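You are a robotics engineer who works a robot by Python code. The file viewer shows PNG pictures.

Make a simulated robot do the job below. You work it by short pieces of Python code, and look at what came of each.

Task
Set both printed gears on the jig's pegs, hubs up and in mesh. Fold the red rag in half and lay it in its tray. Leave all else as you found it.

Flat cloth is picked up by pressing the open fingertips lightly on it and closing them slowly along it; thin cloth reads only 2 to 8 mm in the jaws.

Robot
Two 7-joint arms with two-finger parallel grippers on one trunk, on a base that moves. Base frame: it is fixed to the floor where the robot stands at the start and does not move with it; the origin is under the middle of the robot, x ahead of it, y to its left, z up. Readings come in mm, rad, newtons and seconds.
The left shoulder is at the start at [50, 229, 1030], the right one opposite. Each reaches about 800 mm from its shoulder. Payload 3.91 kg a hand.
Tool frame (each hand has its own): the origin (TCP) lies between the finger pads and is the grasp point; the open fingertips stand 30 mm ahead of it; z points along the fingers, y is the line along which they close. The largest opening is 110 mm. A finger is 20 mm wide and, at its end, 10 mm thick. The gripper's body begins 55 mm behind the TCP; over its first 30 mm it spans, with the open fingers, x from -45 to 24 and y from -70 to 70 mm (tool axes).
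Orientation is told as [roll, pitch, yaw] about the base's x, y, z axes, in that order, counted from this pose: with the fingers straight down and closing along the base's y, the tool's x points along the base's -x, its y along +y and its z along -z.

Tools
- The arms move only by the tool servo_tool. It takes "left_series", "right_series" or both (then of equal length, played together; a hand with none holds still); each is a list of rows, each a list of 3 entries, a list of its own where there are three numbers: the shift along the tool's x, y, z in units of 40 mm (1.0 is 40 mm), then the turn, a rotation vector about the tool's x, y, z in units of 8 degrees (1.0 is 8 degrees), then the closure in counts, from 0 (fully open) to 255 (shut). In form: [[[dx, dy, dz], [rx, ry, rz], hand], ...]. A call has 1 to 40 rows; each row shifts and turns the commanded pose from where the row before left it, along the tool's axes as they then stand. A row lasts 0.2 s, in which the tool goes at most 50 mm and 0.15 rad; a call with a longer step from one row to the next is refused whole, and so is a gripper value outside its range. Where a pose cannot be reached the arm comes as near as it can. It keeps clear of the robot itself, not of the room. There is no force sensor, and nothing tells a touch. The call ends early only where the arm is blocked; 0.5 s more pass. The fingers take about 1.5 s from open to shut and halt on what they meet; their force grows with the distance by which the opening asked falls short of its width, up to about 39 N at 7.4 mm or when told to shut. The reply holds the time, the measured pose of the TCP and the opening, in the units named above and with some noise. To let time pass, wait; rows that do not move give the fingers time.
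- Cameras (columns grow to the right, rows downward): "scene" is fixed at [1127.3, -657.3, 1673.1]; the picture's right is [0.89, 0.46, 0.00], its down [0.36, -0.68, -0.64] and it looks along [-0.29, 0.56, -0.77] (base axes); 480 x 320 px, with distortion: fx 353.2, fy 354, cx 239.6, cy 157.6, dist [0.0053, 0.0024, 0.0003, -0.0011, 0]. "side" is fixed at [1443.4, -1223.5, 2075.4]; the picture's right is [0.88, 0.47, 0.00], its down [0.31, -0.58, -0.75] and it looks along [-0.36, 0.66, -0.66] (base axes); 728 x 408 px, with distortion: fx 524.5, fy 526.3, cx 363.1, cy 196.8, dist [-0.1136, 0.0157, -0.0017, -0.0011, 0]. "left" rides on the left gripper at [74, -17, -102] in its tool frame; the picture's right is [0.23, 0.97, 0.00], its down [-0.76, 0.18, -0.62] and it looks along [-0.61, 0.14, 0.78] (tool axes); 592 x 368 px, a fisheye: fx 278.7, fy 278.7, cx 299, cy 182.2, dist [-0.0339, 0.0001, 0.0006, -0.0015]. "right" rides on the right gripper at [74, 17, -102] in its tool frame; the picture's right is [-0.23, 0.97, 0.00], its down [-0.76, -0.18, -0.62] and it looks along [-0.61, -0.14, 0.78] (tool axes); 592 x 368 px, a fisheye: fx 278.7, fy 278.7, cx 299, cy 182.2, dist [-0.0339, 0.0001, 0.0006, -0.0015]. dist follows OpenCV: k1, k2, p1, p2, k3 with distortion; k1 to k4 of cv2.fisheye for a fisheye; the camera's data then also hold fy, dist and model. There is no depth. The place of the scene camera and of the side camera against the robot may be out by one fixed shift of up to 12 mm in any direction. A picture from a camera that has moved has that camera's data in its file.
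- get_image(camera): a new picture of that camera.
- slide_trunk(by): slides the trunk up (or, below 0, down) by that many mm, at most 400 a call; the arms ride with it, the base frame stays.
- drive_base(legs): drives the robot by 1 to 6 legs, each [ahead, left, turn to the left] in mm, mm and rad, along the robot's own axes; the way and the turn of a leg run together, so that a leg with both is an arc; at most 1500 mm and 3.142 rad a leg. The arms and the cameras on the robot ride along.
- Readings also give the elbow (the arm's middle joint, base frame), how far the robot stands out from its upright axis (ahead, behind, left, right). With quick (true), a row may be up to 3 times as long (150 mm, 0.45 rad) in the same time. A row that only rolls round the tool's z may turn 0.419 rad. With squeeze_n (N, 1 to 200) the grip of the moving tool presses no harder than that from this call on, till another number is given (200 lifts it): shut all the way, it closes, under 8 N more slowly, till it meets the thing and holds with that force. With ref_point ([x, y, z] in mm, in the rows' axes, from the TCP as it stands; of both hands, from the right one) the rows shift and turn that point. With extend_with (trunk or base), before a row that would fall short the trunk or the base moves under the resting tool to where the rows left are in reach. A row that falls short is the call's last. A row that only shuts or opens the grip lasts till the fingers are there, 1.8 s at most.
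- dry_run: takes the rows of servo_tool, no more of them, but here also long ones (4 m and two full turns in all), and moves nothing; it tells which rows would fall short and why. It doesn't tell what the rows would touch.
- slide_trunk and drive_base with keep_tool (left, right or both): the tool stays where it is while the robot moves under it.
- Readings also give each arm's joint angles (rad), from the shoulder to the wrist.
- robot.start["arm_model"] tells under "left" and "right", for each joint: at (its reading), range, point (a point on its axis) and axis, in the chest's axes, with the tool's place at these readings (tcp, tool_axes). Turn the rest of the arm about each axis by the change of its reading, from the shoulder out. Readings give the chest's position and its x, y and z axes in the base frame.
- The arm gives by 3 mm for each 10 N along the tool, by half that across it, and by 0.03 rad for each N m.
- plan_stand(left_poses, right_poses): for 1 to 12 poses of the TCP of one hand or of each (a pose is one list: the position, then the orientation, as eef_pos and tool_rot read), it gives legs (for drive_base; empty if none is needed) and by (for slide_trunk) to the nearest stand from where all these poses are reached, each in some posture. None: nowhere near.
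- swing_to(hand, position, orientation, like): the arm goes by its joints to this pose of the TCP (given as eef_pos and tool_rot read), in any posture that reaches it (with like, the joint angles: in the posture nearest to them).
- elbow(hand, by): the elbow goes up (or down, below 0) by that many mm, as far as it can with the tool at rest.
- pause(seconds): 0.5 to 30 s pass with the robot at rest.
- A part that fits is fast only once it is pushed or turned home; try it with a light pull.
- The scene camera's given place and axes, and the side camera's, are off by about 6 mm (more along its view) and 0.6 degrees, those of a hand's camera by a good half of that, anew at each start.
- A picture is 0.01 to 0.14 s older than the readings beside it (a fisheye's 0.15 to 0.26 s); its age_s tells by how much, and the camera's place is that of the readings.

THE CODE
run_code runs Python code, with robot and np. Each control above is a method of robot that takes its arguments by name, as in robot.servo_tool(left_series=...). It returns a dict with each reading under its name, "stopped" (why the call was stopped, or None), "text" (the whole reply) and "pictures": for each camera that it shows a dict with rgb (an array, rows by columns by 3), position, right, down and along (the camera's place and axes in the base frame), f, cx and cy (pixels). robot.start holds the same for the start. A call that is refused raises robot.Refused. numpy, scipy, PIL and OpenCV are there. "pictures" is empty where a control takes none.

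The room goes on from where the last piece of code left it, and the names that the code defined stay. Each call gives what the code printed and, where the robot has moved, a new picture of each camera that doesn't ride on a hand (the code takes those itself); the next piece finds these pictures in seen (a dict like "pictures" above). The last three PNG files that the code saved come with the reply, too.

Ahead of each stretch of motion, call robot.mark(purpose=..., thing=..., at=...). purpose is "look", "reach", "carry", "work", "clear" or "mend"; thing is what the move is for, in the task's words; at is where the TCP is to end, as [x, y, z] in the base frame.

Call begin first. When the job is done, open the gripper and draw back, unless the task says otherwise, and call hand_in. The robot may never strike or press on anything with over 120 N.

Request:
begin()

```text
The code runs in /workdir/runs/start0.
clock: 0.0
left_eef_pos: [388.7, 148.2, 1050.1]
left_tool_rot: [-0.001, 0.001, 0.0]
left_width: 110.1
left_joint angles: [1.838, 0.649, -1.208, 1.819, 1.937, -2.011, 1.292]
left_elbow: [296.4, 400.4, 1104.6]
right_eef_pos: [382.3, -165.2, 1073.8]
right_tool_rot: [0.001, 0.0, -0.001]
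right_width: 110.1
right_joint angles: [1.953, 0.698, -1.272, 1.796, -1.124, 2.011, -1.897]
right_elbow: [282.7, -413.0, 1130.4]
trunk travel left (down, up): [-250.0, 253.0]
robot x, y, heading: [1.8, 2.2, -0.001]
stands out: [434.0, 295.0, 470.0, 481.0]
chest position: [-0.7, 0.2, 1030.6]
chest axes: [[1.0, 0.0, 0.0], [0.0, 1.0, 0.0], [0.0, 0.0, 1.0]]
at 0 s; pictures: scene, side
```

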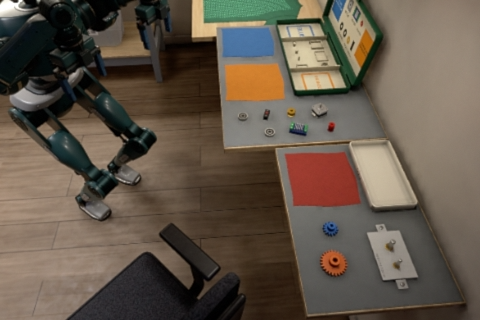

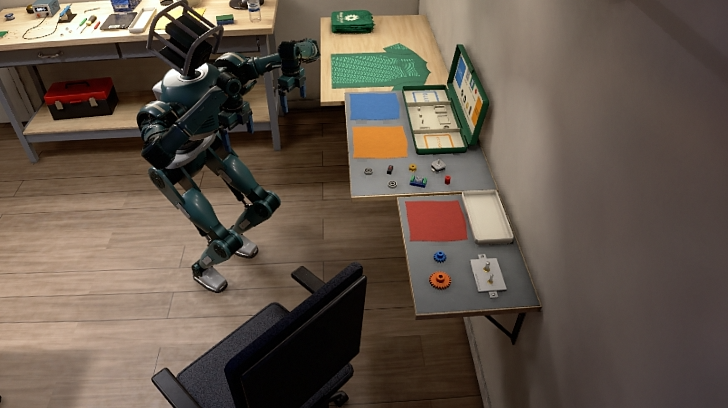

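```python
import cv2, numpy as np
from PIL import Image
s=robot.start
print(s.keys())
print(s['text'])
for k,v in s['pictures'].items():
    print(k,{a:(b if a!='rgb' else b.shape) for a,b in v.items()})
print(s['arm_model'])
def save(img,name,box=None,sc=1):
    if box: img=img[box[1]:box[3],box[0]:box[2]]
    img=cv2.resize(img,None,fx=sc,fy=sc,interpolation=cv2.INTER_CUBIC)
    Image.fromarray(img).save(name)
save(s['pictures']['scene']['rgb'],'a.png',(260,130,480,320),5)
save(s['pictures']['side']['rgb'],'b.png',(380,170,560,330),6)
save(s['pictures']['side']['rgb'],'c.png',None,2)
```

```text
dict_keys(['stopped', 'text', 'clock', 'left_eef_pos', 'left_tool_rot', 'left_width', 'left_joint angles', 'left_elbow', 'right_eef_pos', 'right_tool_rot', 'right_width', 'right_joint angles', 'right_elbow', 'trunk travel left (down, up)', 'robot x, y, heading', 'stands out', 'chest position', 'chest axes', 'pictures', 'arm_model'])
clock: 0.0
left_eef_pos: [388.7, 148.2, 1050.1]
left_tool_rot: [-0.001, 0.001, 0.0]
left_width: 110.1
left_joint angles: [1.838, 0.649, -1.208, 1.819, 1.937, -2.011, 1.292]
left_elbow: [296.4, 400.4, 1104.6]
right_eef_pos: [382.3, -165.2, 1073.8]
right_tool_rot: [0.001, 0.0, -0.001]
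right_width: 110.1
right_joint angles: [1.953, 0.698, -1.272, 1.796, -1.124, 2.011, -1.897]
right_elbow: [282.7, -413.0, 1130.4]
trunk travel left (down, up): [-250.0, 253.0]
robot x, y, heading: [1.8, 2.2, -0.001]
stands out: [434.0, 295.0, 470.0, 481.0]
chest position: [-0.7, 0.2, 1030.6]
chest axes: [[1.0, 0.0, 0.0], [0.0, 1.0, 0.0], [0.0, 0.0, 1.0]]
scene {'position': array([1127.3, -657.3, 1673.1]), 'right': array([0.8871, 0.4615, 0.    ]), 'down': array([ 0.356 , -0.6842, -0.6366]), 'along': array([-0.2938,  0.5647, -0.7712]), 'f': 353.2, 'cx': 239.6, 'cy': 157.6, 'fy': 354.0, 'dist': array([ 0.0053,  0.0024,  0.0003, -0.0011,  0.    ]), 'model': 'radial', 'age_s': 0.045, 'rgb': (320, 480, 3)}
right {'position': array([ 309.2, -147.6, 1177.3]), 'right': array([ 2.275e-01,  9.738e-01, -9.000e-04]), 'down': array([ 0.761 , -0.1772,  0.6241]), 'along': array([ 0.6075, -0.1427, -0.7814]), 'f': 278.7, 'cx': 299.0, 'cy': 182.2, 'fy': 278.7, 'dist': array([-0.0339,  0.0001,  0.0006, -0.0015]), 'model': 'fisheye', 'age_s': 0.233, 'rgb': (368, 592, 3)}
left {'position': array([ 315.1,  132. , 1150.8]), 'right': array([-2.289e-01,  9.735e-01,  4.000e-04]), 'down': array([0.761 , 0.1787, 0.6235]), 'along': array([ 0.6069,  0.1431, -0.7818]), 'f': 278.7, 'cx': 299.0, 'cy': 182.2, 'fy': 278.7, 'dist': array([-0.0339,  0.0001,  0.0006, -0.0015]), 'model': 'fisheye', 'age_s': 0.177, 'rgb': (368, 592, 3)}
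side {'position': array([ 1443.4, -1223.5,  2075.4]), 'right': array([0.88  , 0.4749, 0.    ]), 'down': array([ 0.3147, -0.5832, -0.7489]), 'along': array([-0.3556,  0.659 , -0.6627]), 'f': 524.5, 'cx': 363.1, 'cy': 196.8, 'fy': 526.3, 'dist': array([-0.1136,  0.0157, -0.0017, -0.0011,  0.    ]), 'model': 'radial', 'age_s': 0.06, 'rgb': (408, 728, 3)}
{'left': {'at': [1.83783, 0.64996, -1.20794, 1.81863, 1.93749, -2.0101, 1.29189], 'range': [[-1.15192, 2.96706], [-0.40143, 2.56563], [-2.56563, 2.56563], [0.03491, 2.51327], [-2.86234, 2.86234], [-2.00713, 2.00713], [-3.00197, 3.00197]], 'point': [[50.0, 164.6, 0.0], [50.0, 229.0, 0.0], [121.4, 285.3, 19.5], [297.1, 401.7, 75.0], [338.2, 326.3, 122.3], [389.1, 148.8, 209.0], [389.1, 148.8, 154.0]], 'axis': [[0.0, -1.0, 0.0], [-0.2639, 0.0, 0.9645], [-0.7678, -0.6052, -0.2101], [0.454, -0.2826, -0.845], [-0.2499, 0.8699, -0.4252], [-0.9612, -0.276, 0.0002], [0.0002, 0.0, 1.0]], 'slides': [False, False, False, False, False, False, False], 'tcp': [389.1, 148.8, 19.0], 'tool_axes': [[-1.0, -0.0007, 0.0002], [-0.0007, 1.0, 0.0], [-0.0002, 0.0, -1.0]]}, 'right': {'at': [1.95372, 0.69796, -1.27269, 1.79664, -1.12399, 2.00992, -1.89647], 'range': [[-1.15192, 2.96706], [-0.40143, 2.56563], [-2.56563, 2.56563], [0.03491, 2.51327], [-2.86234, 2.86234], [-2.00713, 2.00713], [-3.00197, 3.00197]], 'point': [[50.0, -164.6, 0.0], [50.0, -229.0, 0.0], [116.1, -288.8, 26.6], [279.5, -413.6, 98.8], [323.2, -340.5, 147.4], [382.2, -165.5, 234.1], [382.2, -165.6, 179.1]], 'axis': [[0.0, -1.0, 0.0], [0.3736, 0.0, -0.9276], [0.7106, -0.6427, 0.2862], [-0.5322, -0.225, 0.8162], [0.2894, 0.8576, 0.4251], [-0.9475, 0.3198, -0.0003], [0.0002, -0.0002, -1.0]], 'slides': [False, False, False, False, False, False, False], 'tcp': [382.3, -165.6, 44.1],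 'tool_axes': [[-1.0, -0.0002, -0.0002], [-0.0002, 1.0, -0.0002], [0.0002, -0.0002, -1.0]]}}
at 0 s; pictures: a.png, b.png, c.png
```

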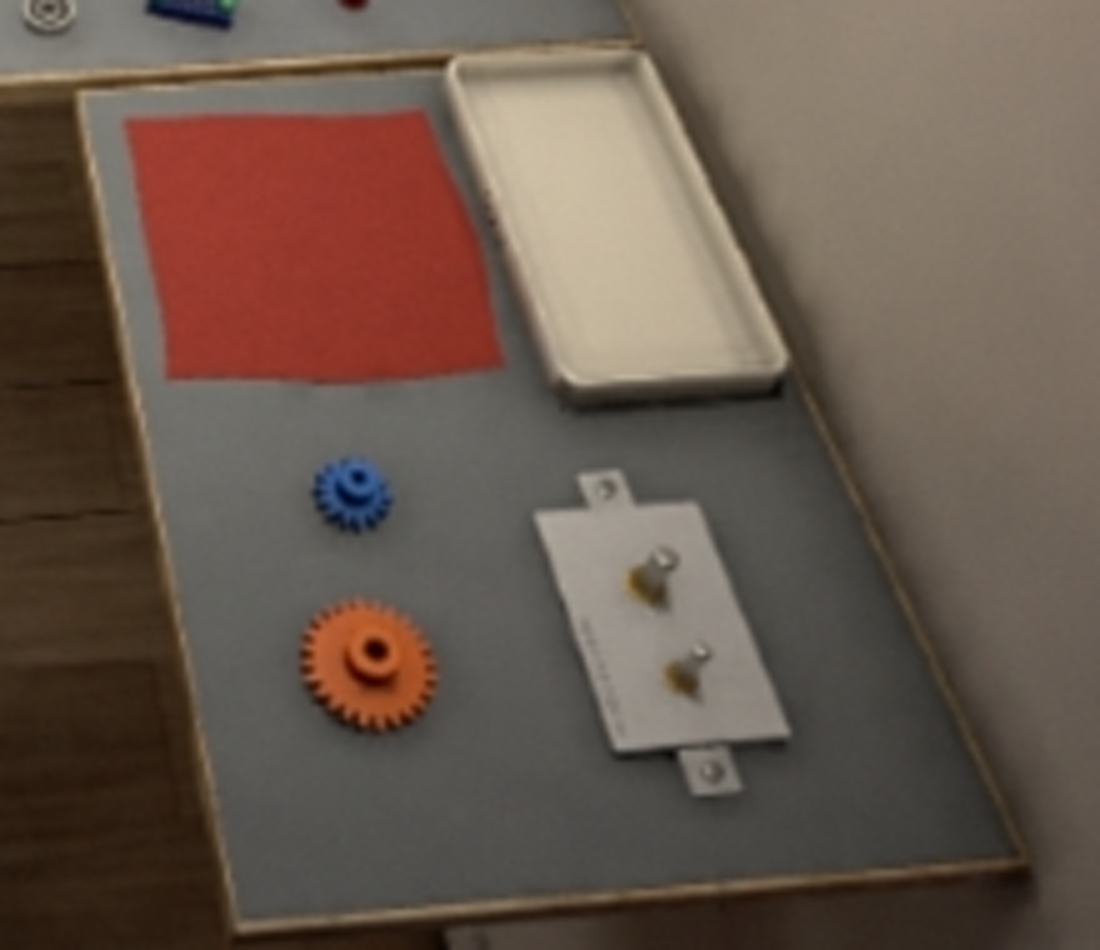

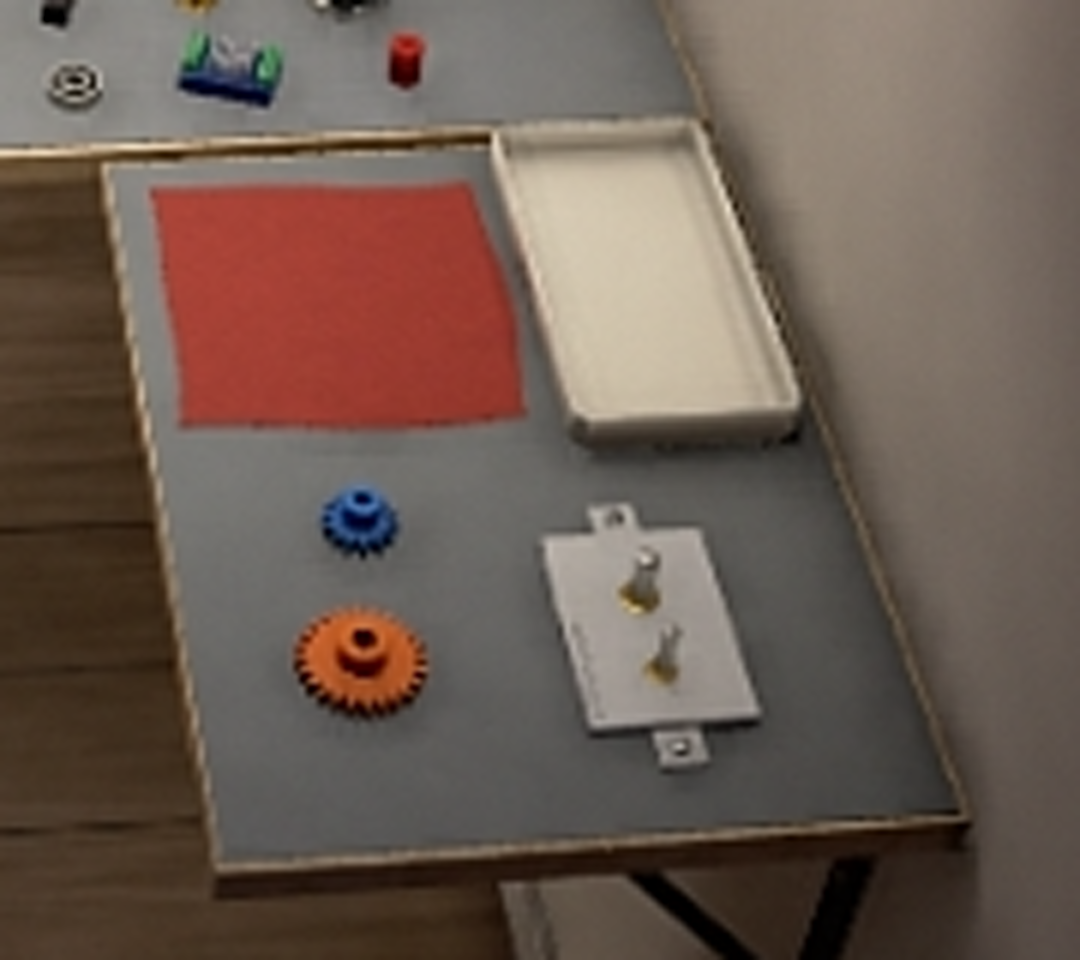

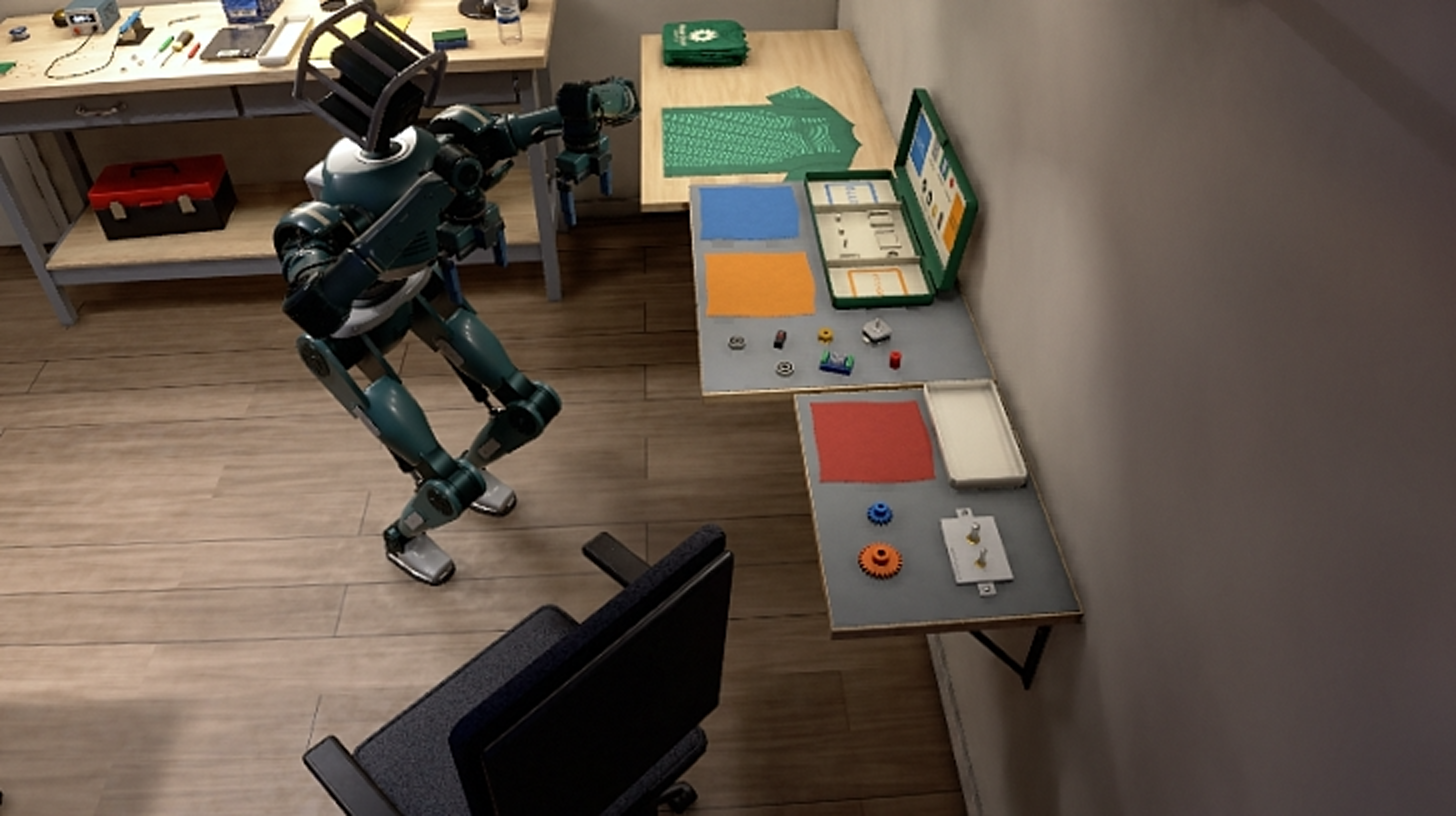

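```python
def ray(c,u,v):
    K=np.array([[c['f'],0,c['cx']],[0,c.get('fy',c['f']),c['cy']],[0,0,1.]])
    p=np.array([[[u,v]]],float)
    d=np.array(c['dist'],float)
    if c['model']=='fisheye':
        x,y=cv2.fisheye.undistortPoints(p,K,d.reshape(4,1))[0,0]
    else:
        x,y=cv2.undistortPointsIter(p,K,d,None,None,(cv2.TERM_CRITERIA_COUNT|cv2.TERM_CRITERIA_EPS,50,1e-9))[0,0]
    r=x*np.array(c['right'])+y*np.array(c['down'])+np.array(c['along'])
    return np.array(c['position'],float),r/np.linalg.norm(r)
def onz(c,u,v,z):
    o,r=ray(c,u,v); return o+r*(z-o[2])/r[2]
def proj(c,P):
    P=np.atleast_2d(np.array(P,float))-np.array(c['position'])
    Q=np.stack([P@np.array(c['right']),P@np.array(c['down']),P@np.array(c['along'])],1)
    K=np.array([[c['f'],0,c['cx']],[0,c.get('fy',c['f']),c['cy']],[0,0,1.]])
    d=np.array(c['dist'],float)
    if c['model']=='fisheye':
        uv,_=cv2.fisheye.projectPoints(Q.reshape(-1,1,3),np.zeros(3),np.zeros(3),K,d.reshape(4,1))
    else:
        uv,_=cv2.projectPoints(Q.reshape(-1,1,3),np.zeros(3),np.zeros(3),K,d)
    return uv.reshape(-1,2)
def tri(obs):
    A=np.zeros((3,3));b=np.zeros(3);rs=[]
    for c,u,v in obs:
        o,r=ray(c,u,v);M=np.eye(3)-np.outer(r,r);A+=M;b+=M@o;rs.append((o,M))
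    P=np.linalg.solve(A,b)
    return P,[round(float(np.linalg.norm(M@(P-o))),1) for o,M in rs]
np.set_printoptions(precision=1,suppress=True,linewidth=150)
S0=s['pictures']['scene'];D0=s['pictures']['side']
def A_(x,y): return (S0,260+(x+.5)/5-.5,130+(y+.5)/5-.5)
def B_(x,y): return (D0,380+(x+.5)/6-.5,170+(y+.5)/6-.5)
pts={'shelf FL':((78,93),(104,165)),'shelf FR':((235,922),(216,869)),'shelf BR':((1026,858),(968,815)),
'rag1':((124,120),(151,188)),'rag2':((424,110),(469,182)),'rag3':((505,368),(526,414)),'rag4':((167,379),(181,426)),
'blue hub':((358,477),(362,497)),'orange hub':((375,650),(364,638)),'peg1':((665,558),(647,557)),'peg2':((701,652),(674,631)),
'jig1':((534,512),(543,536)),'jig2':((696,502),(699,528)),'jig3':((790,736),(761,714)),'jig4':((615,748),(590,724)),
'tray1':((450,60),(493,130)),'tray2':((645,48),(700,120)),'tray3':((790,368),(802,410)),'tray4':((560,385),(572,420))}
for k,(a,b) in pts.items():
    print(k,*tri([A_(*a),B_(*b)]))
save(s['pictures']['right']['rgb'],'a.png',None,2)
save(s['pictures']['left']['rgb'],'b.png',None,2)
```

```text
shelf FL [913.3 -12.3 905.6] [5.4, 5.4]
shelf FR [1154.4 -384.   858.9] [3.3, 3.3]
shelf BR [1462.9 -186.9  852.3] [6.4, 6.4]
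rag1 [945.1 -19.3 906.8] [5.8, 5.8]
rag2 [1092.4   98.4  877.2] [7.5, 7.5]
rag3 [1183.7  -56.7  875.3] [6.8, 6.8]
rag4 [1027.6 -153.6  882.4] [4.6, 4.6]
blue hub [1134.6 -171.   897.9] [5.6, 5.6]
orange hub [1169.6 -251.4  893.1] [5.0, 5.0]
peg1 [1277.2 -146.2  901.5] [6.0, 6.0]
peg2 [1303.4 -182.9  897.6] [6.7, 6.7]
jig1 [1220.  -130.8  871.5] [7.1, 7.1]
jig2 [1290.5  -86.9  870.6] [6.5, 6.5]
jig3 [1354.8 -187.4  868.1] [6.8, 6.8]
jig4 [1282.8 -234.4  872.7] [5.6, 5.6]
tray1 [1095.1  125.2  896.8] [7.2, 7.2]
tray2 [1196.4  203.6  884.6] [8.1, 8.1]
tray3 [1315.7    8.8  881.4] [6.6, 6.6]
tray4 [1210.4  -66.3  892.3] [6.8, 6.8]
at 0 s; pictures: a.png, b.png
```

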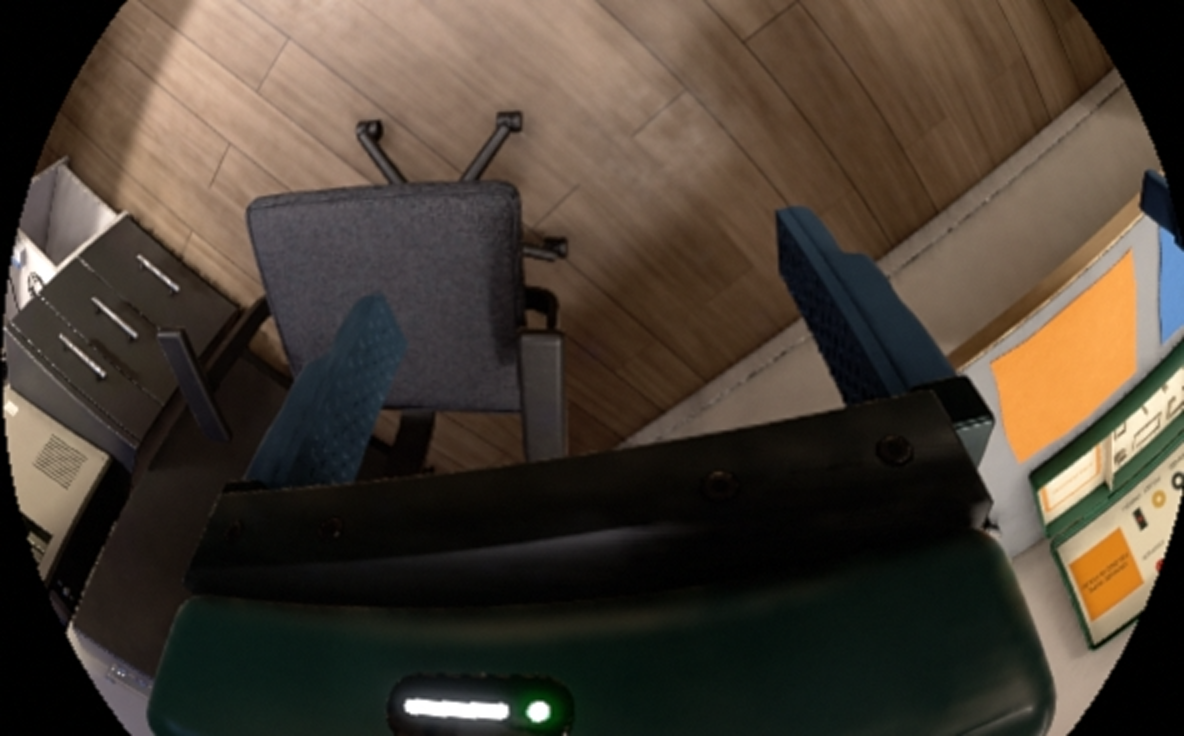

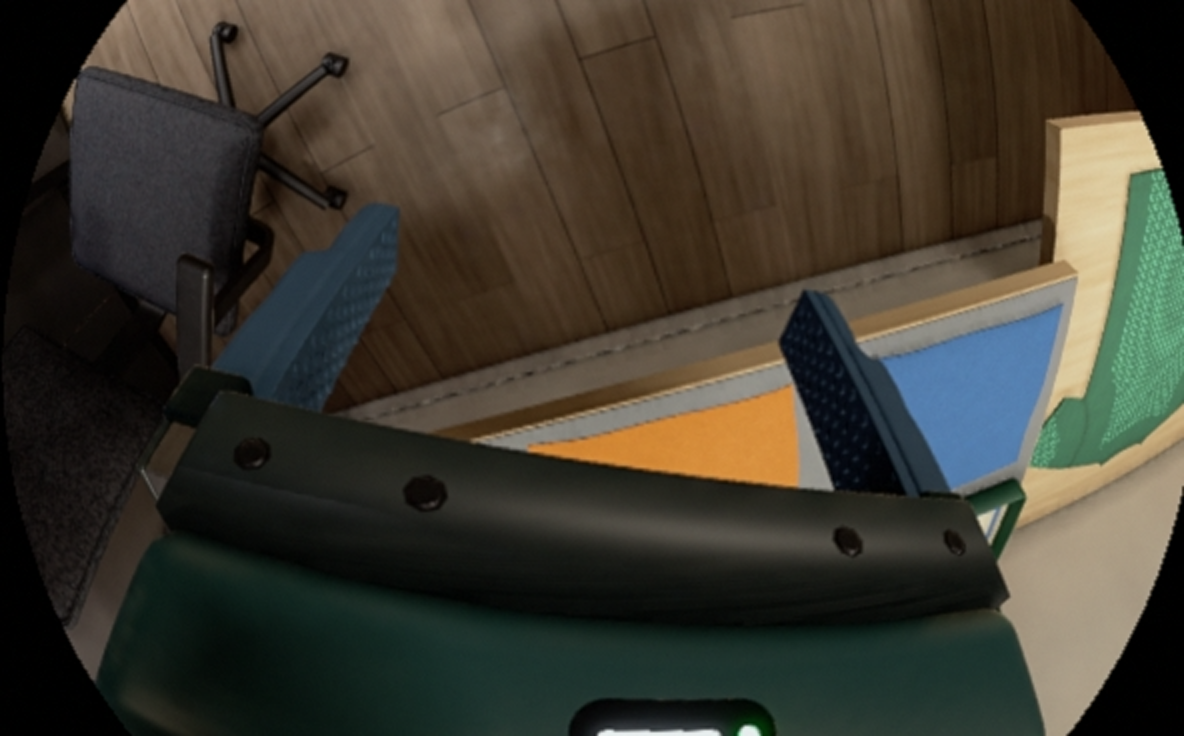

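```python
R0=s['pictures']['right'];L0=s['pictures']['left']
def h2(c,x,y): return (c,(x+.5)/2-.5,(y+.5)/2-.5)
print('caster1',*tri([h2(R0,370,130),h2(L0,226,32)]))
print('caster2',*tri([h2(R0,510,122),h2(L0,335,66)]))
print('caster3',*tri([h2(R0,555,247),h2(L0,337,198)]))
print('seat a',*tri([h2(R0,250,205),h2(L0,78,72)]))
print('seat b',*tri([h2(R0,517,185),h2(L0,262,120),(S0,147,252),h2(D0,553,605)]))
print('arm',*tri([h2(R0,541,334),h2(L0,196,258),(S0,165,227),h2(D0,594,540)]))
print('orange fl',*tri([h2(R0,1133,250),h2(L0,793,386),(S0,225,65),h2(D0,706,254)]))
print('orange fr',*tri([h2(R0,991,363),h2(L0,528,446),(S0,227,100),h2(D0,708,316)]))
print('blue fl',*tri([h2(L0,1062,304),(S0,222,29),h2(D0,700,187)]))
print('shelf1 fl',*tri([h2(L0,1076,278),(S0,217,28),h2(D0,691,185)]))
print('back top',*tri([(S0,232,274),h2(D0,715,528)]))
for z in (850,870,890):
    print(z)
    for k in ['shelf FL','shelf FR','shelf BR']:
        a,b=pts[k];print(k,onz(*A_(*a),z),onz(*B_(*b),z))
save(S0['rgb'],'a.png',None,3)
save(D0['rgb'],'b.png',(300,60,560,220),5)
```

```text
caster1 [ 452.7 -706.5    4.4] [1.9, 1.9]
caster2 [ 537.2 -395.4    1.2] [1.4, 1.4]
caster3 [ 877.7 -390.   -42.1] [2.0, 2.0]
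seat a [ 429.9 -730.7  471.4] [3.1, 3.1]
seat b [ 551.2 -310.8  435.2] [12.1, 11.7, 8.1, 19.2]
arm [ 656.5 -284.   661.3] [12.4, 10.3, 7.0, 15.0]
orange fl [544.4 342.3 846.1] [3.1, 6.6, 5.6, 13.9]
orange fr [650.9 157.3 848.7] [6.9, 7.8, 2.8, 13.9]
blue fl [397.4 580.9 838.9] [4.6, 10.0, 14.5]
shelf1 fl [369.6 586.4 833.6] [4.1, 10.5, 14.6]
back top [1007.3 -450.9 1063.1] [2.1, 2.1]
850
shelf FL [894.   29.5 850. ] [891.5  50.3 850. ]
shelf FR [1152.  -383.2  850. ] [1154.7 -375.3  850. ]
shelf BR [1459.3 -191.8  850. ] [1466.2 -177.6  850. ]
870
shelf FL [899.6  12.8 870. ] [900.5  29.5 870. ]
shelf FR [1151.4 -389.8  870. ] [1159.4 -389.2  870. ]
shelf BR [1451.2 -203.1  870. ] [1465.8 -194.7  870. ]
890
shelf FL [905.3  -3.9 890. ] [909.5   8.8 890. ]
shelf FR [1150.8 -396.5  890. ] [1164.2 -403.   890. ]
shelf BR [1443.1 -214.4  890. ] [1465.4 -211.7  890. ]
at 0 s; pictures: a.png, b.png
```

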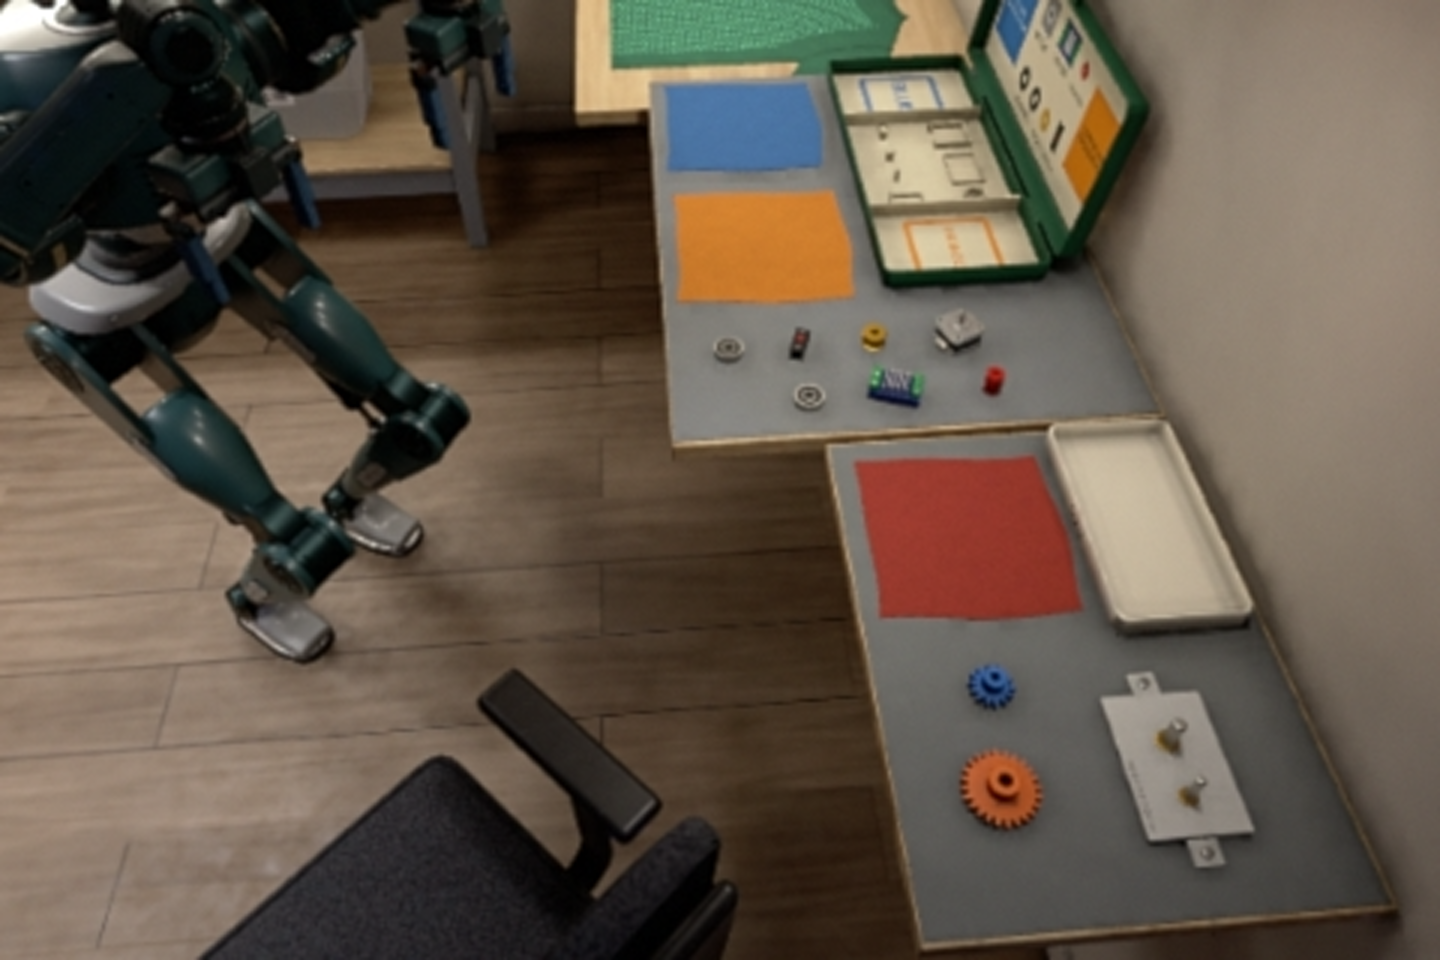

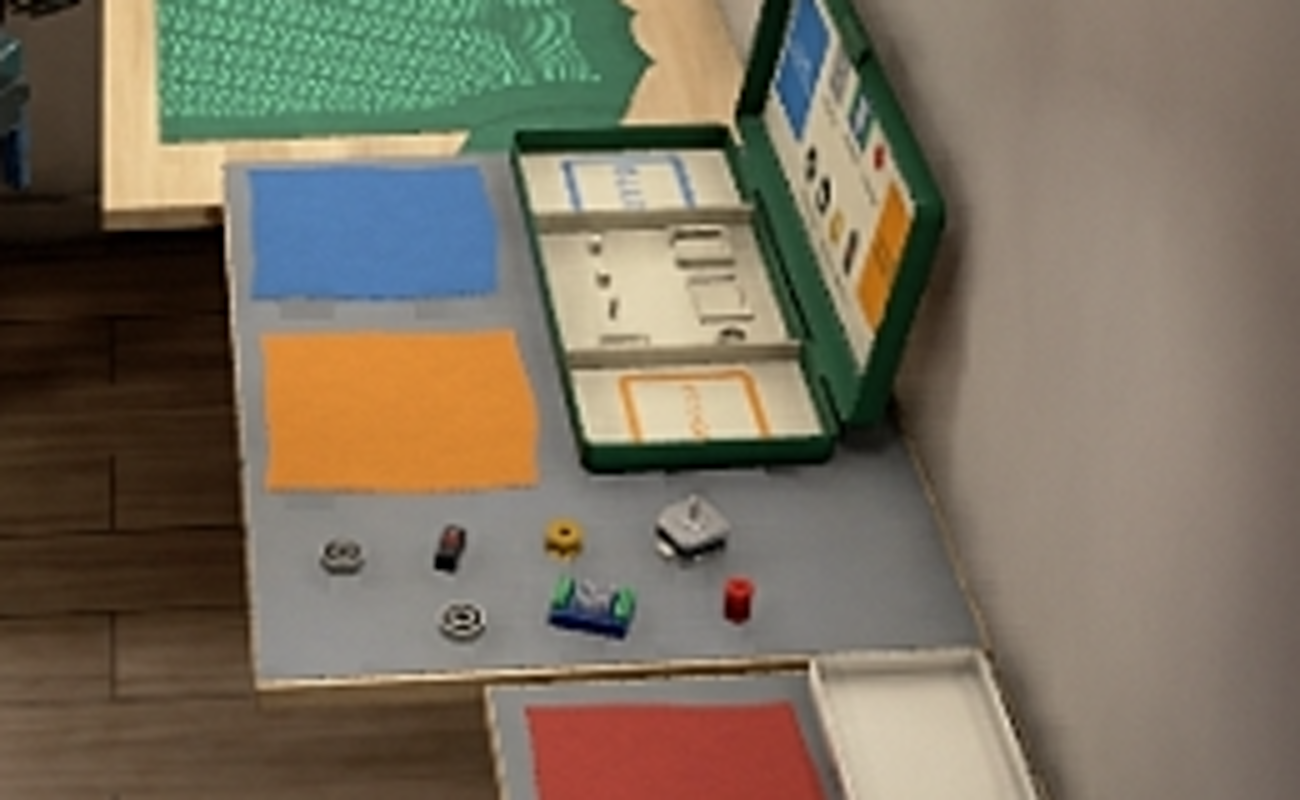

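```python
def ortho(c,z,x0,x1,y0,y1,res):
    # image: up = +x, left = +y
    xs=np.arange(x1,x0,-res);ys=np.arange(y1,y0,-res)
    X,Y=np.meshgrid(xs,ys,indexing='ij')
    P=np.stack([X.ravel(),Y.ravel(),np.full(X.size,z)],1)
    uv=proj(c,P).astype(np.float32)
    front=((P-c['position'])@c['along'])>1
    uv[~front]=-10
    return cv2.remap(c['rgb'],uv[:,0].reshape(X.shape),uv[:,1].reshape(X.shape),cv2.INTER_CUBIC)
def grid(img,x0,x1,y0,y1,res,step):
    img=img.copy()
    for x in np.arange(np.ceil(x0/step)*step,x1,step):
        r=int(round((x1-x)/res));img[r:r+1,:]=(img[r:r+1,:]*0.6+100).astype(np.uint8);cv2.putText(img,str(int(x)),(2,r-2),0,0.4,(255,255,0),1)
    for y in np.arange(np.ceil(y0/step)*step,y1,step):
        r=int(round((y1-y)/res));img[:,r:r+1]=(img[:,r:r+1]*0.6+100).astype(np.uint8);cv2.putText(img,str(int(y)),(r+2,12),0,0.4,(0,255,255),1)
    return img
b=(-300,1600,-1000,900,2)
save(grid(ortho(D0,850,*b),*b,100),'a.png')
save(grid(ortho(R0,660,*b),*b,100),'b.png')
save(grid(ortho(D0,660,*b),*b,100),'c.png')
```

```text
at 0 s; pictures: a.png, b.png, c.png
```

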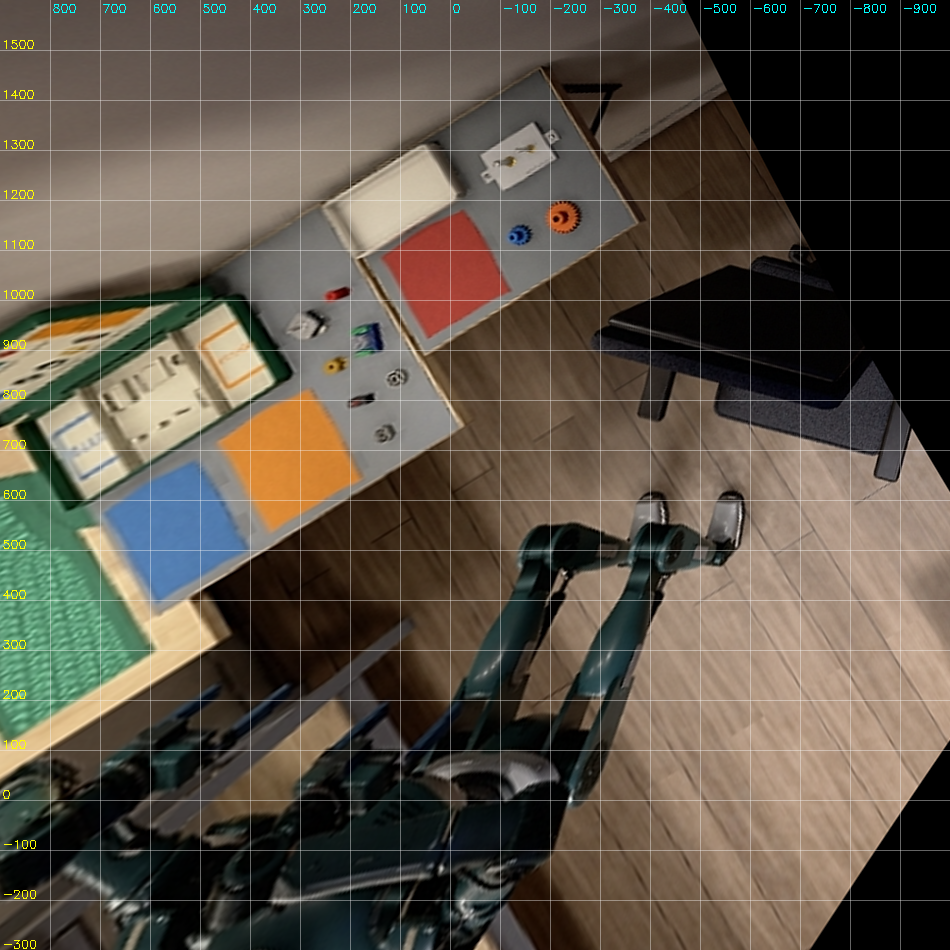

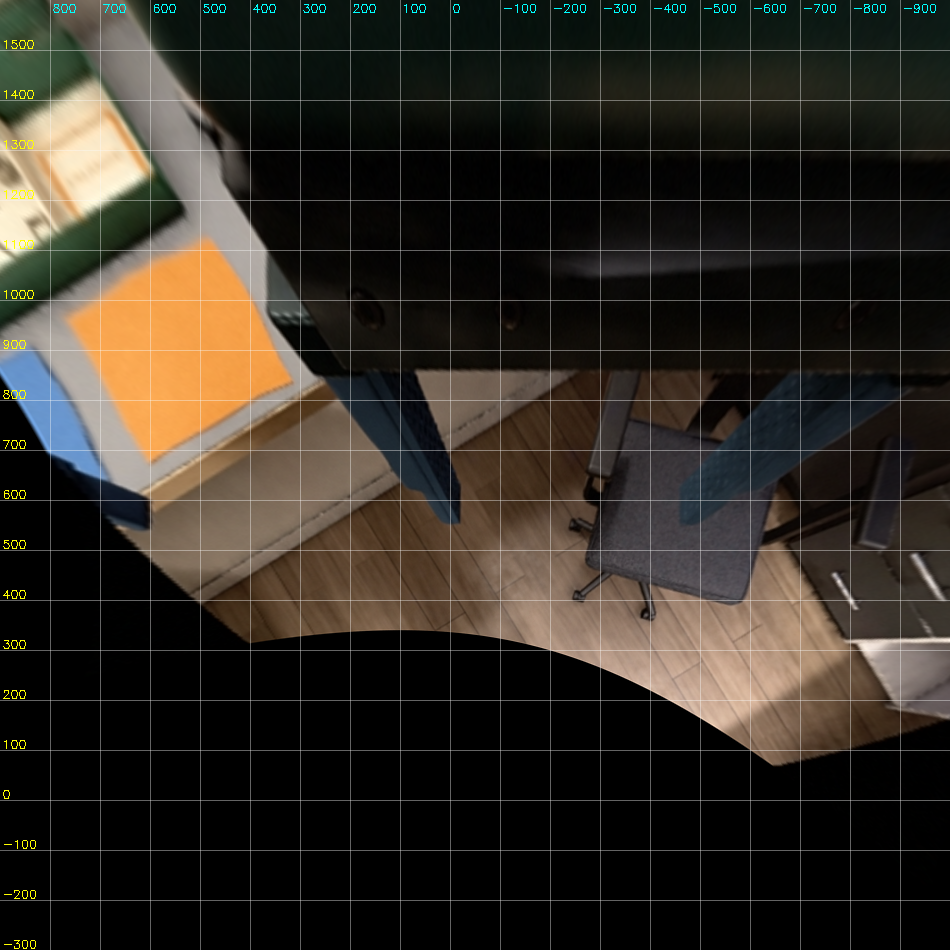

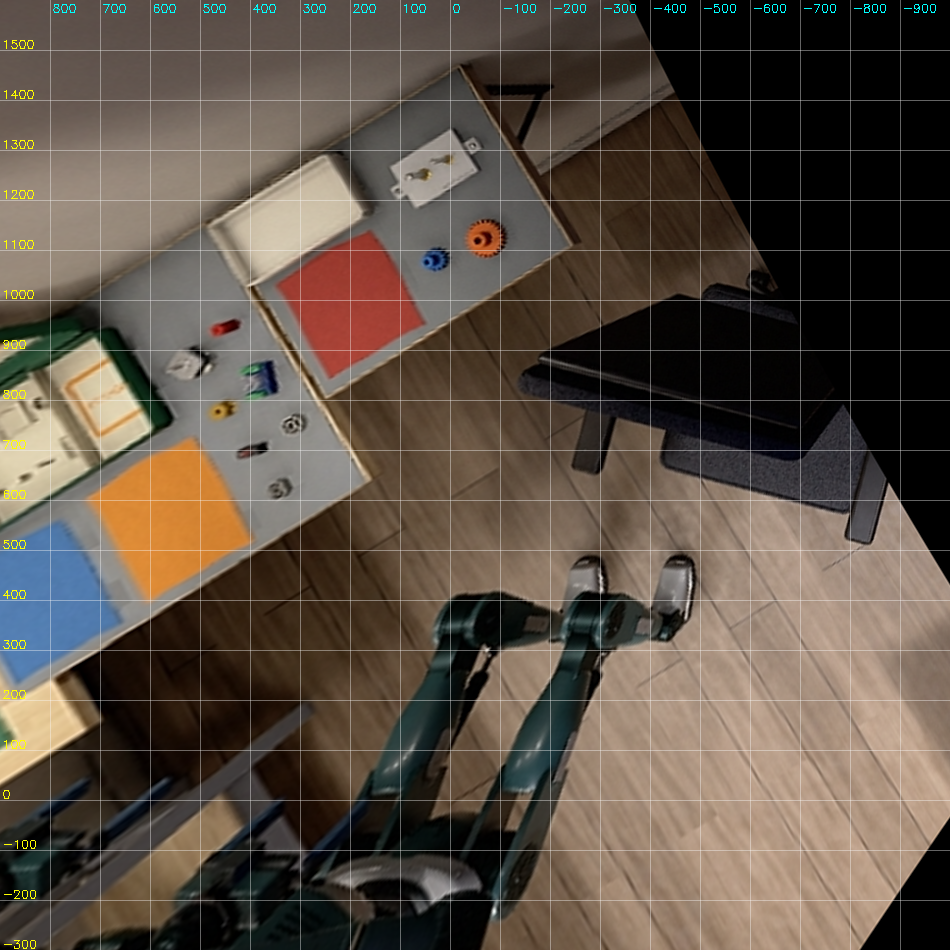

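```python
save(D0['rgb'],'a.png',(110,0,370,330),4)
save(S0['rgb'],'b.png',(0,0,260,320),4)
import math
def T(**k):
    try:
        r=robot.plan_stand(**k);print(r['text'])
    except Exception as e: print('ERR',e)
T(right_poses=[[1280,-135,900,0,0,0.57],[1305,-172,900,0,0,0.57],[1135,-155,880,0,0,0.57],[1170,-240,880,0,0,0.57]])
T(right_poses=[[1280,-135,900,0,-0.5,0.3],[1305,-172,900,0,-0.5,0.3],[1135,-155,880,0,-0.5,0.3],[1170,-240,880,0,-0.5,0.3]])
T(right_poses=[[1100,-50,880,0,0,0.57],[1250,20,890,0,0,0.57]],left_poses=[[1020,80,880,0,0,0.57],[1160,160,890,0,0,0.57]])
help(robot)
```

```text
legs: None
by: None
legs: [[450.0, 0.0, 0.0], [0.0, 0.0, 1.047]]
by: 0.0
legs: None
by: None
Help on Robot in module __main__ object:

class Robot(builtins.object)
 |  Methods defined here:
 |
 |  __getattr__(self, name)
 |
 |  __init__(self)
 |      Initialize self.  See help(type(self)) for accurate signature.
 |
 |  ----------------------------------------------------------------------
 |  Data descriptors defined here:
 |
 |  __dict__
 |      dictionary for instance variables
 |
 |  __weakref__
 |      list of weak references to the object
 |
 |  ----------------------------------------------------------------------
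 |  Data and other attributes defined here:
 |
 |  Refused = <class '__main__.Refused'>
at 0 s; pictures: scene, side, a.png, b.png
```

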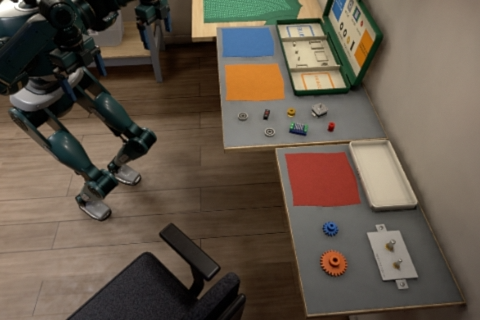

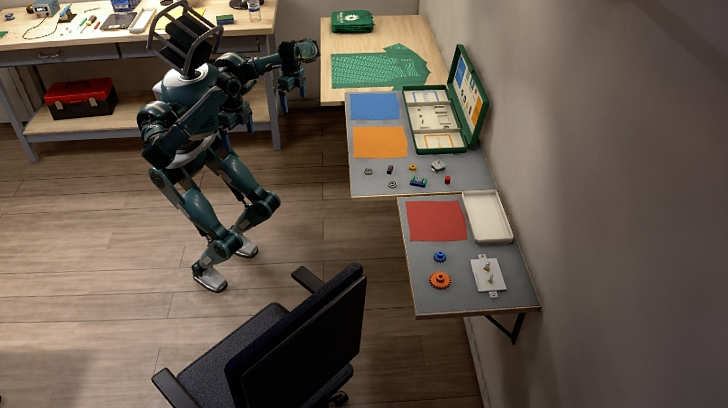

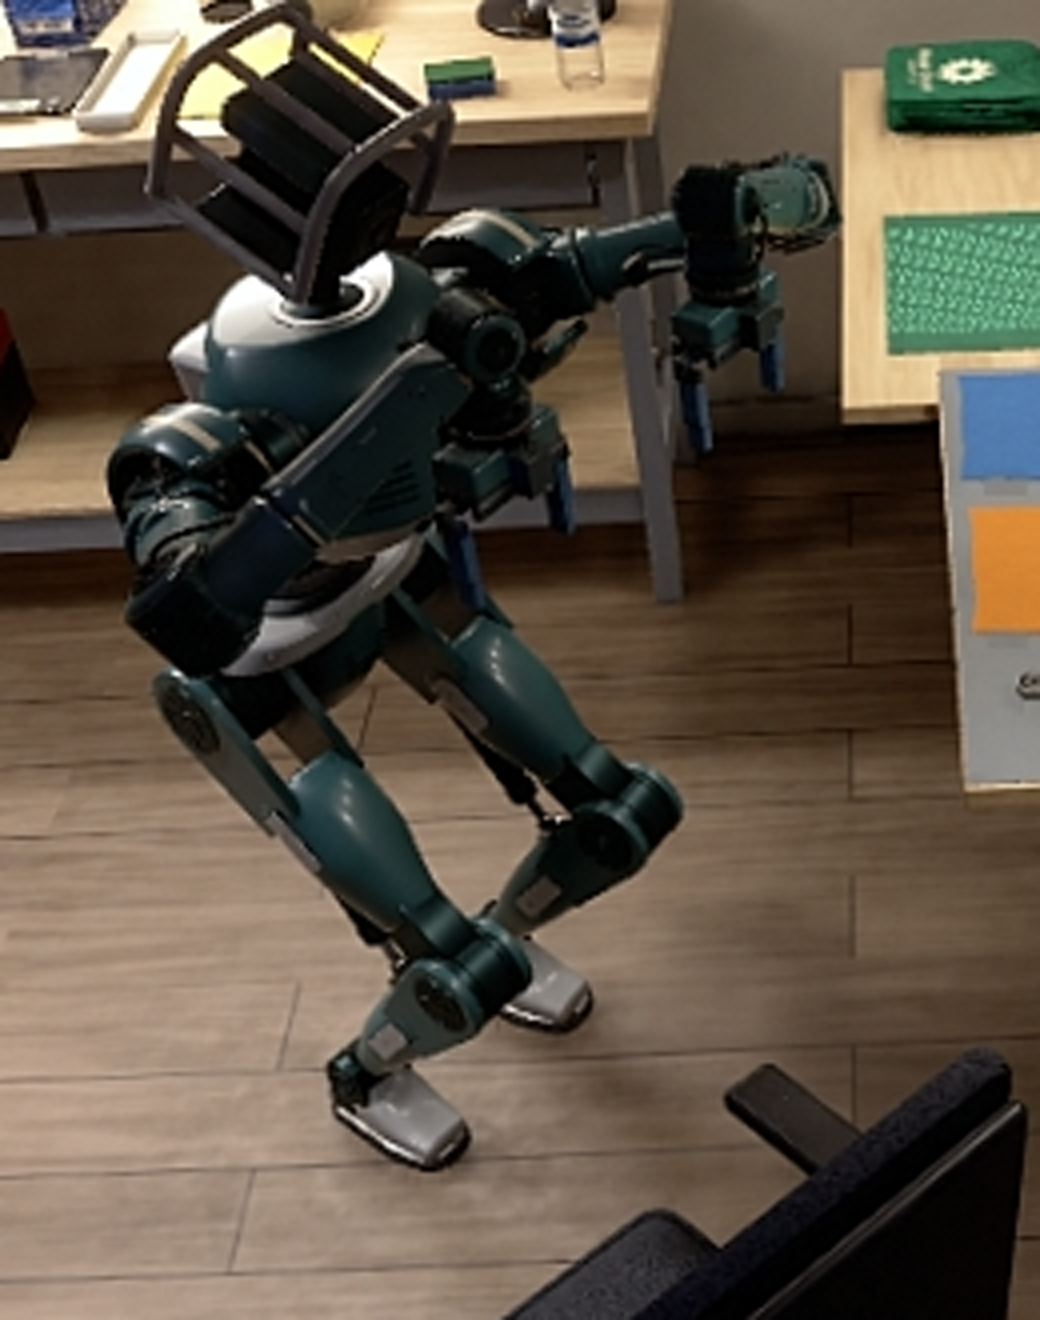

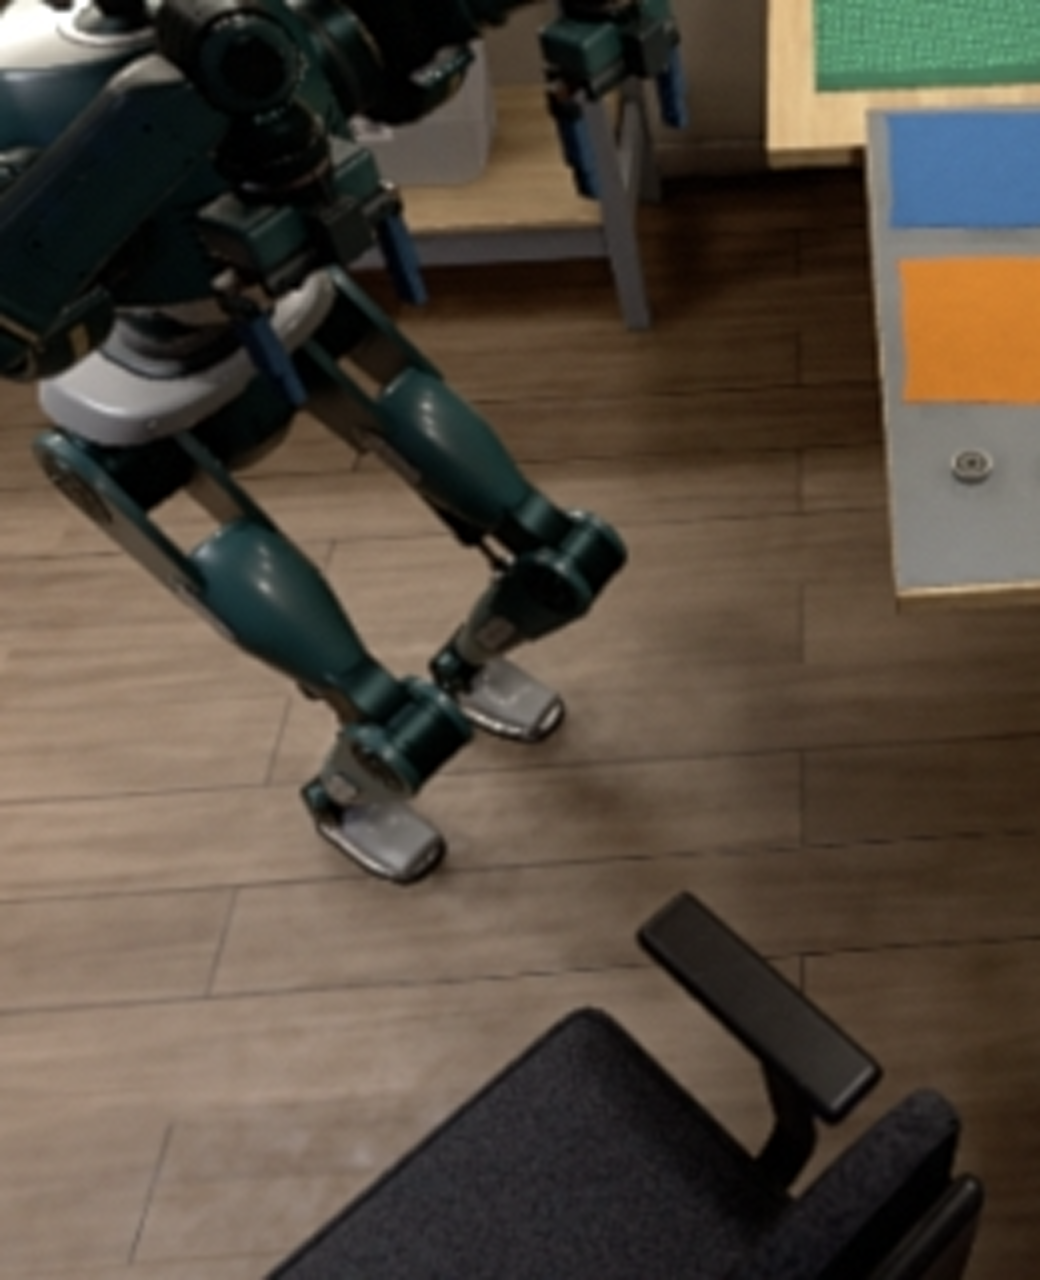

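```python
from scipy.optimize import least_squares
from scipy.spatial.transform import Rotation as Rot
def adj(c,p):
    c=dict(c);R=Rot.from_rotvec(p[3:6]).as_matrix()
    c['position']=np.array(c['position'])+p[:3]
    for k in('right','down','along'):c[k]=R@np.array(c[k])
    return c
def d4(x,y):return('D',110+(x+.5)/4-.5,(y+.5)/4-.5)
def s4(x,y):return('S',(x+.5)/4-.5,(y+.5)/4-.5)
def s3(x,y):return('S',(x+.5)/3-.5,(y+.5)/3-.5)
def d5(x,y):return('D',300+(x+.5)/5-.5,60+(y+.5)/5-.5)
def r2(x,y):return('R',(x+.5)/2-.5,(y+.5)/2-.5)
def l2(x,y):return('L',(x+.5)/2-.5,(y+.5)/2-.5)
obs={}
for k,(a,b_) in pts.items(): obs[k]=[('S',)+A_(*a)[1:],('D',)+B_(*b_)[1:]]
obs['o_fl']=[r2(1133,250),l2(793,386),s3(674,194),d5(262,336)]
obs['o_fr']=[r2(991,363),l2(528,446),s3(678,301),d5(266,488)]
obs['o_br']=[r2(1020,462),s3(853,296),d5(538,485)]
obs['b_fl']=[l2(1062,304),s3(666,85),d5(246,168)]
obs['s1_fl']=[l2(1076,278),s3(650,83),d5(225,163)]
obs['s1_fr']=[s3(672,443),d5(256,683)]
obs['s1_br']=[s3(1164,414),d5(990,646)]
obs['tab']=[l2(1058,131),s3(576,113),d5(103,212)]
obs['armA']=[r2(560,333),l2(212,262),s4(686,891),d4(768,1062)]
obs['armB']=[r2(522,335),l2(180,258),s4(637,935),d4(724,1098)]
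obs['seat']=[r2(513,188),l2(258,122),s4(590,1010),d4(662,1210)]
obs['hip']=[s4(80,490),d4(185,712)]
obs['kneeRo']=[s4(380,760),d4(437,997)]
obs['kneeLi']=[s4(550,585),d4(610,838)]
obs['kneeLfront']=[s4(624,555),d4(682,810)]
obs['toeR']=[s4(432,868),d4(458,1155)]
obs['toeL']=[s4(555,727),d4(583,1018)]
obs['pelv']=[s4(153,425),d4(270,660)]
obs['back']=[s4(935,1098),d4(990,1055)]
obs['f1']=[s4(295,398)];obs['f2']=[s4(415,300),d4(563,528)];obs['f3']=[s4(590,195),d4(703,450)];obs['f4']=[s4(677,124),d4(772,388)]
known={'f1':[382.3,-225,1044],'f2':[382.3,-105,1044],'f3':[388.7,88,1020],'f4':[388.7,208,1020]}
C0={'S':S0,'D':D0,'R':R0,'L':L0};names=list(obs)
X0=[known[k] if k in known else tri([(C0[c],u,v) for c,u,v in obs[k]])[0] for k in names]
g2=['shelf FL','shelf FR','shelf BR','rag1','rag2','rag3','rag4'];g1=['o_fl','o_fr','o_br','b_fl','s1_fl','s1_fr','s1_br']
def unpack(x):
    cams={k:adj(C0[k],x[6*i:6*i+6]*np.array([1,1,1,.001,.001,.001])+(np.r_[x[24:27],0,0,0] if k in'SD' else 0)) for i,k in enumerate('SDRL')}
    return cams,dict(zip(names,x[29:].reshape(-1,3)))
def res(x):
    cams,P=unpack(x);r=[]
    for k in names:
        for c,u,v in obs[k]: r+=list((proj(cams[c],P[k])[0]-[u,v])/(0.5 if k in g1+g2 else 1))
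        if k in known:r+=list((P[k]-known[k])/3)
    for k in g1:r.append((P[k][2]-x[27])/1)
    for k in g2:r.append((P[k][2]-x[28])/1)
    r.append(P['toeR'][2]/10-1.5);r.append(P['toeL'][2]/10-1.5)
    for i in range(4):
        f=1 if i<2 else .55
        r+=list(x[6*i:6*i+3]/(4*f))+list(x[6*i+3:6*i+6]/(7*f))
    r+=list(x[24:27]/5)
    return np.array(r)
x0=np.r_[np.zeros(27),850,850,np.ravel(X0)]
sol=least_squares(res,x0,loss='soft_l1');cams,P=unpack(sol.x)
print(sol.cost,sol.x[:29])
for k in names:print(k,P[k])
```

```text
20.19417328941974 [ -1.2  -4.6   4.9  -0.3   3.2   1.8   0.1   0.8  -1.   -9.1   3.4   2.3  -0.8   2.   -0.3   1.3  -0.3   5.7   1.6  -0.7  -0.4   0.4  -1.3  -1.5
  -1.6  -4.8   4.5 852.6 846.9]
shelf FL [883.8  30.6 846.8]
shelf FR [1146.4 -389.2  846.7]
shelf BR [1457.6 -194.5  846.8]
rag1 [917.5  24.1 846.9]
rag2 [1079.8  117.   846.9]
rag3 [1174.8  -44.9  847. ]
rag4 [1011.9 -138.5  846.9]
blue hub [1124.8 -165.4  875.1]
orange hub [1161.3 -250.4  874.1]
peg1 [1271.  -147.8  888.9]
peg2 [1297.5 -185.7  885.6]
jig1 [1212.4 -128.8  853.6]
jig2 [1284.2  -88.   857.7]
jig3 [1349.4 -191.6  857.4]
jig4 [1276.8 -237.2  859.5]
tray1 [1083.9  136.   875.5]
tray2 [1188.2  203.2  874. ]
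tray3 [1309.4    6.   871.8]
tray4 [1202.6  -63.4  875.4]
o_fl [535.3 330.1 853.1]
o_fr [639.7 150.  852.8]
o_br [818.4 254.6 852.1]
b_fl [395.1 552.7 852.8]
s1_fl [368.7 552.6 852. ]
s1_fr [741.2 -45.8 852.5]
s1_br [1186.2  233.1  852.5]
tab [267.5 503.5 799.9]
armA [ 656.3 -265.1  658.5]
armB [ 648.2 -314.3  661.7]
seat [ 547.1 -321.4  437.8]
hip [-155.9 -164.3  665. ]
kneeRo [ 142.4 -178.8  393.9]
kneeLi [184.8  86.1 435.9]
kneeLfront [225.  172.2 426.1]
toeR [  42.7 -138.    15.1]
toeL [ 42.5 123.9  14.5]
pelv [ -52.7 -114.9  749. ]
back [ 997.  -452.7 1048.1]
f1 [ 382.3 -225.  1044. ]
f2 [ 381.8 -105.  1044.4]
f3 [ 388.8   87.8 1019.8]
f4 [ 388.7  208.  1020. ]
at 0 s; pictures: none, as the robot has not moved
```

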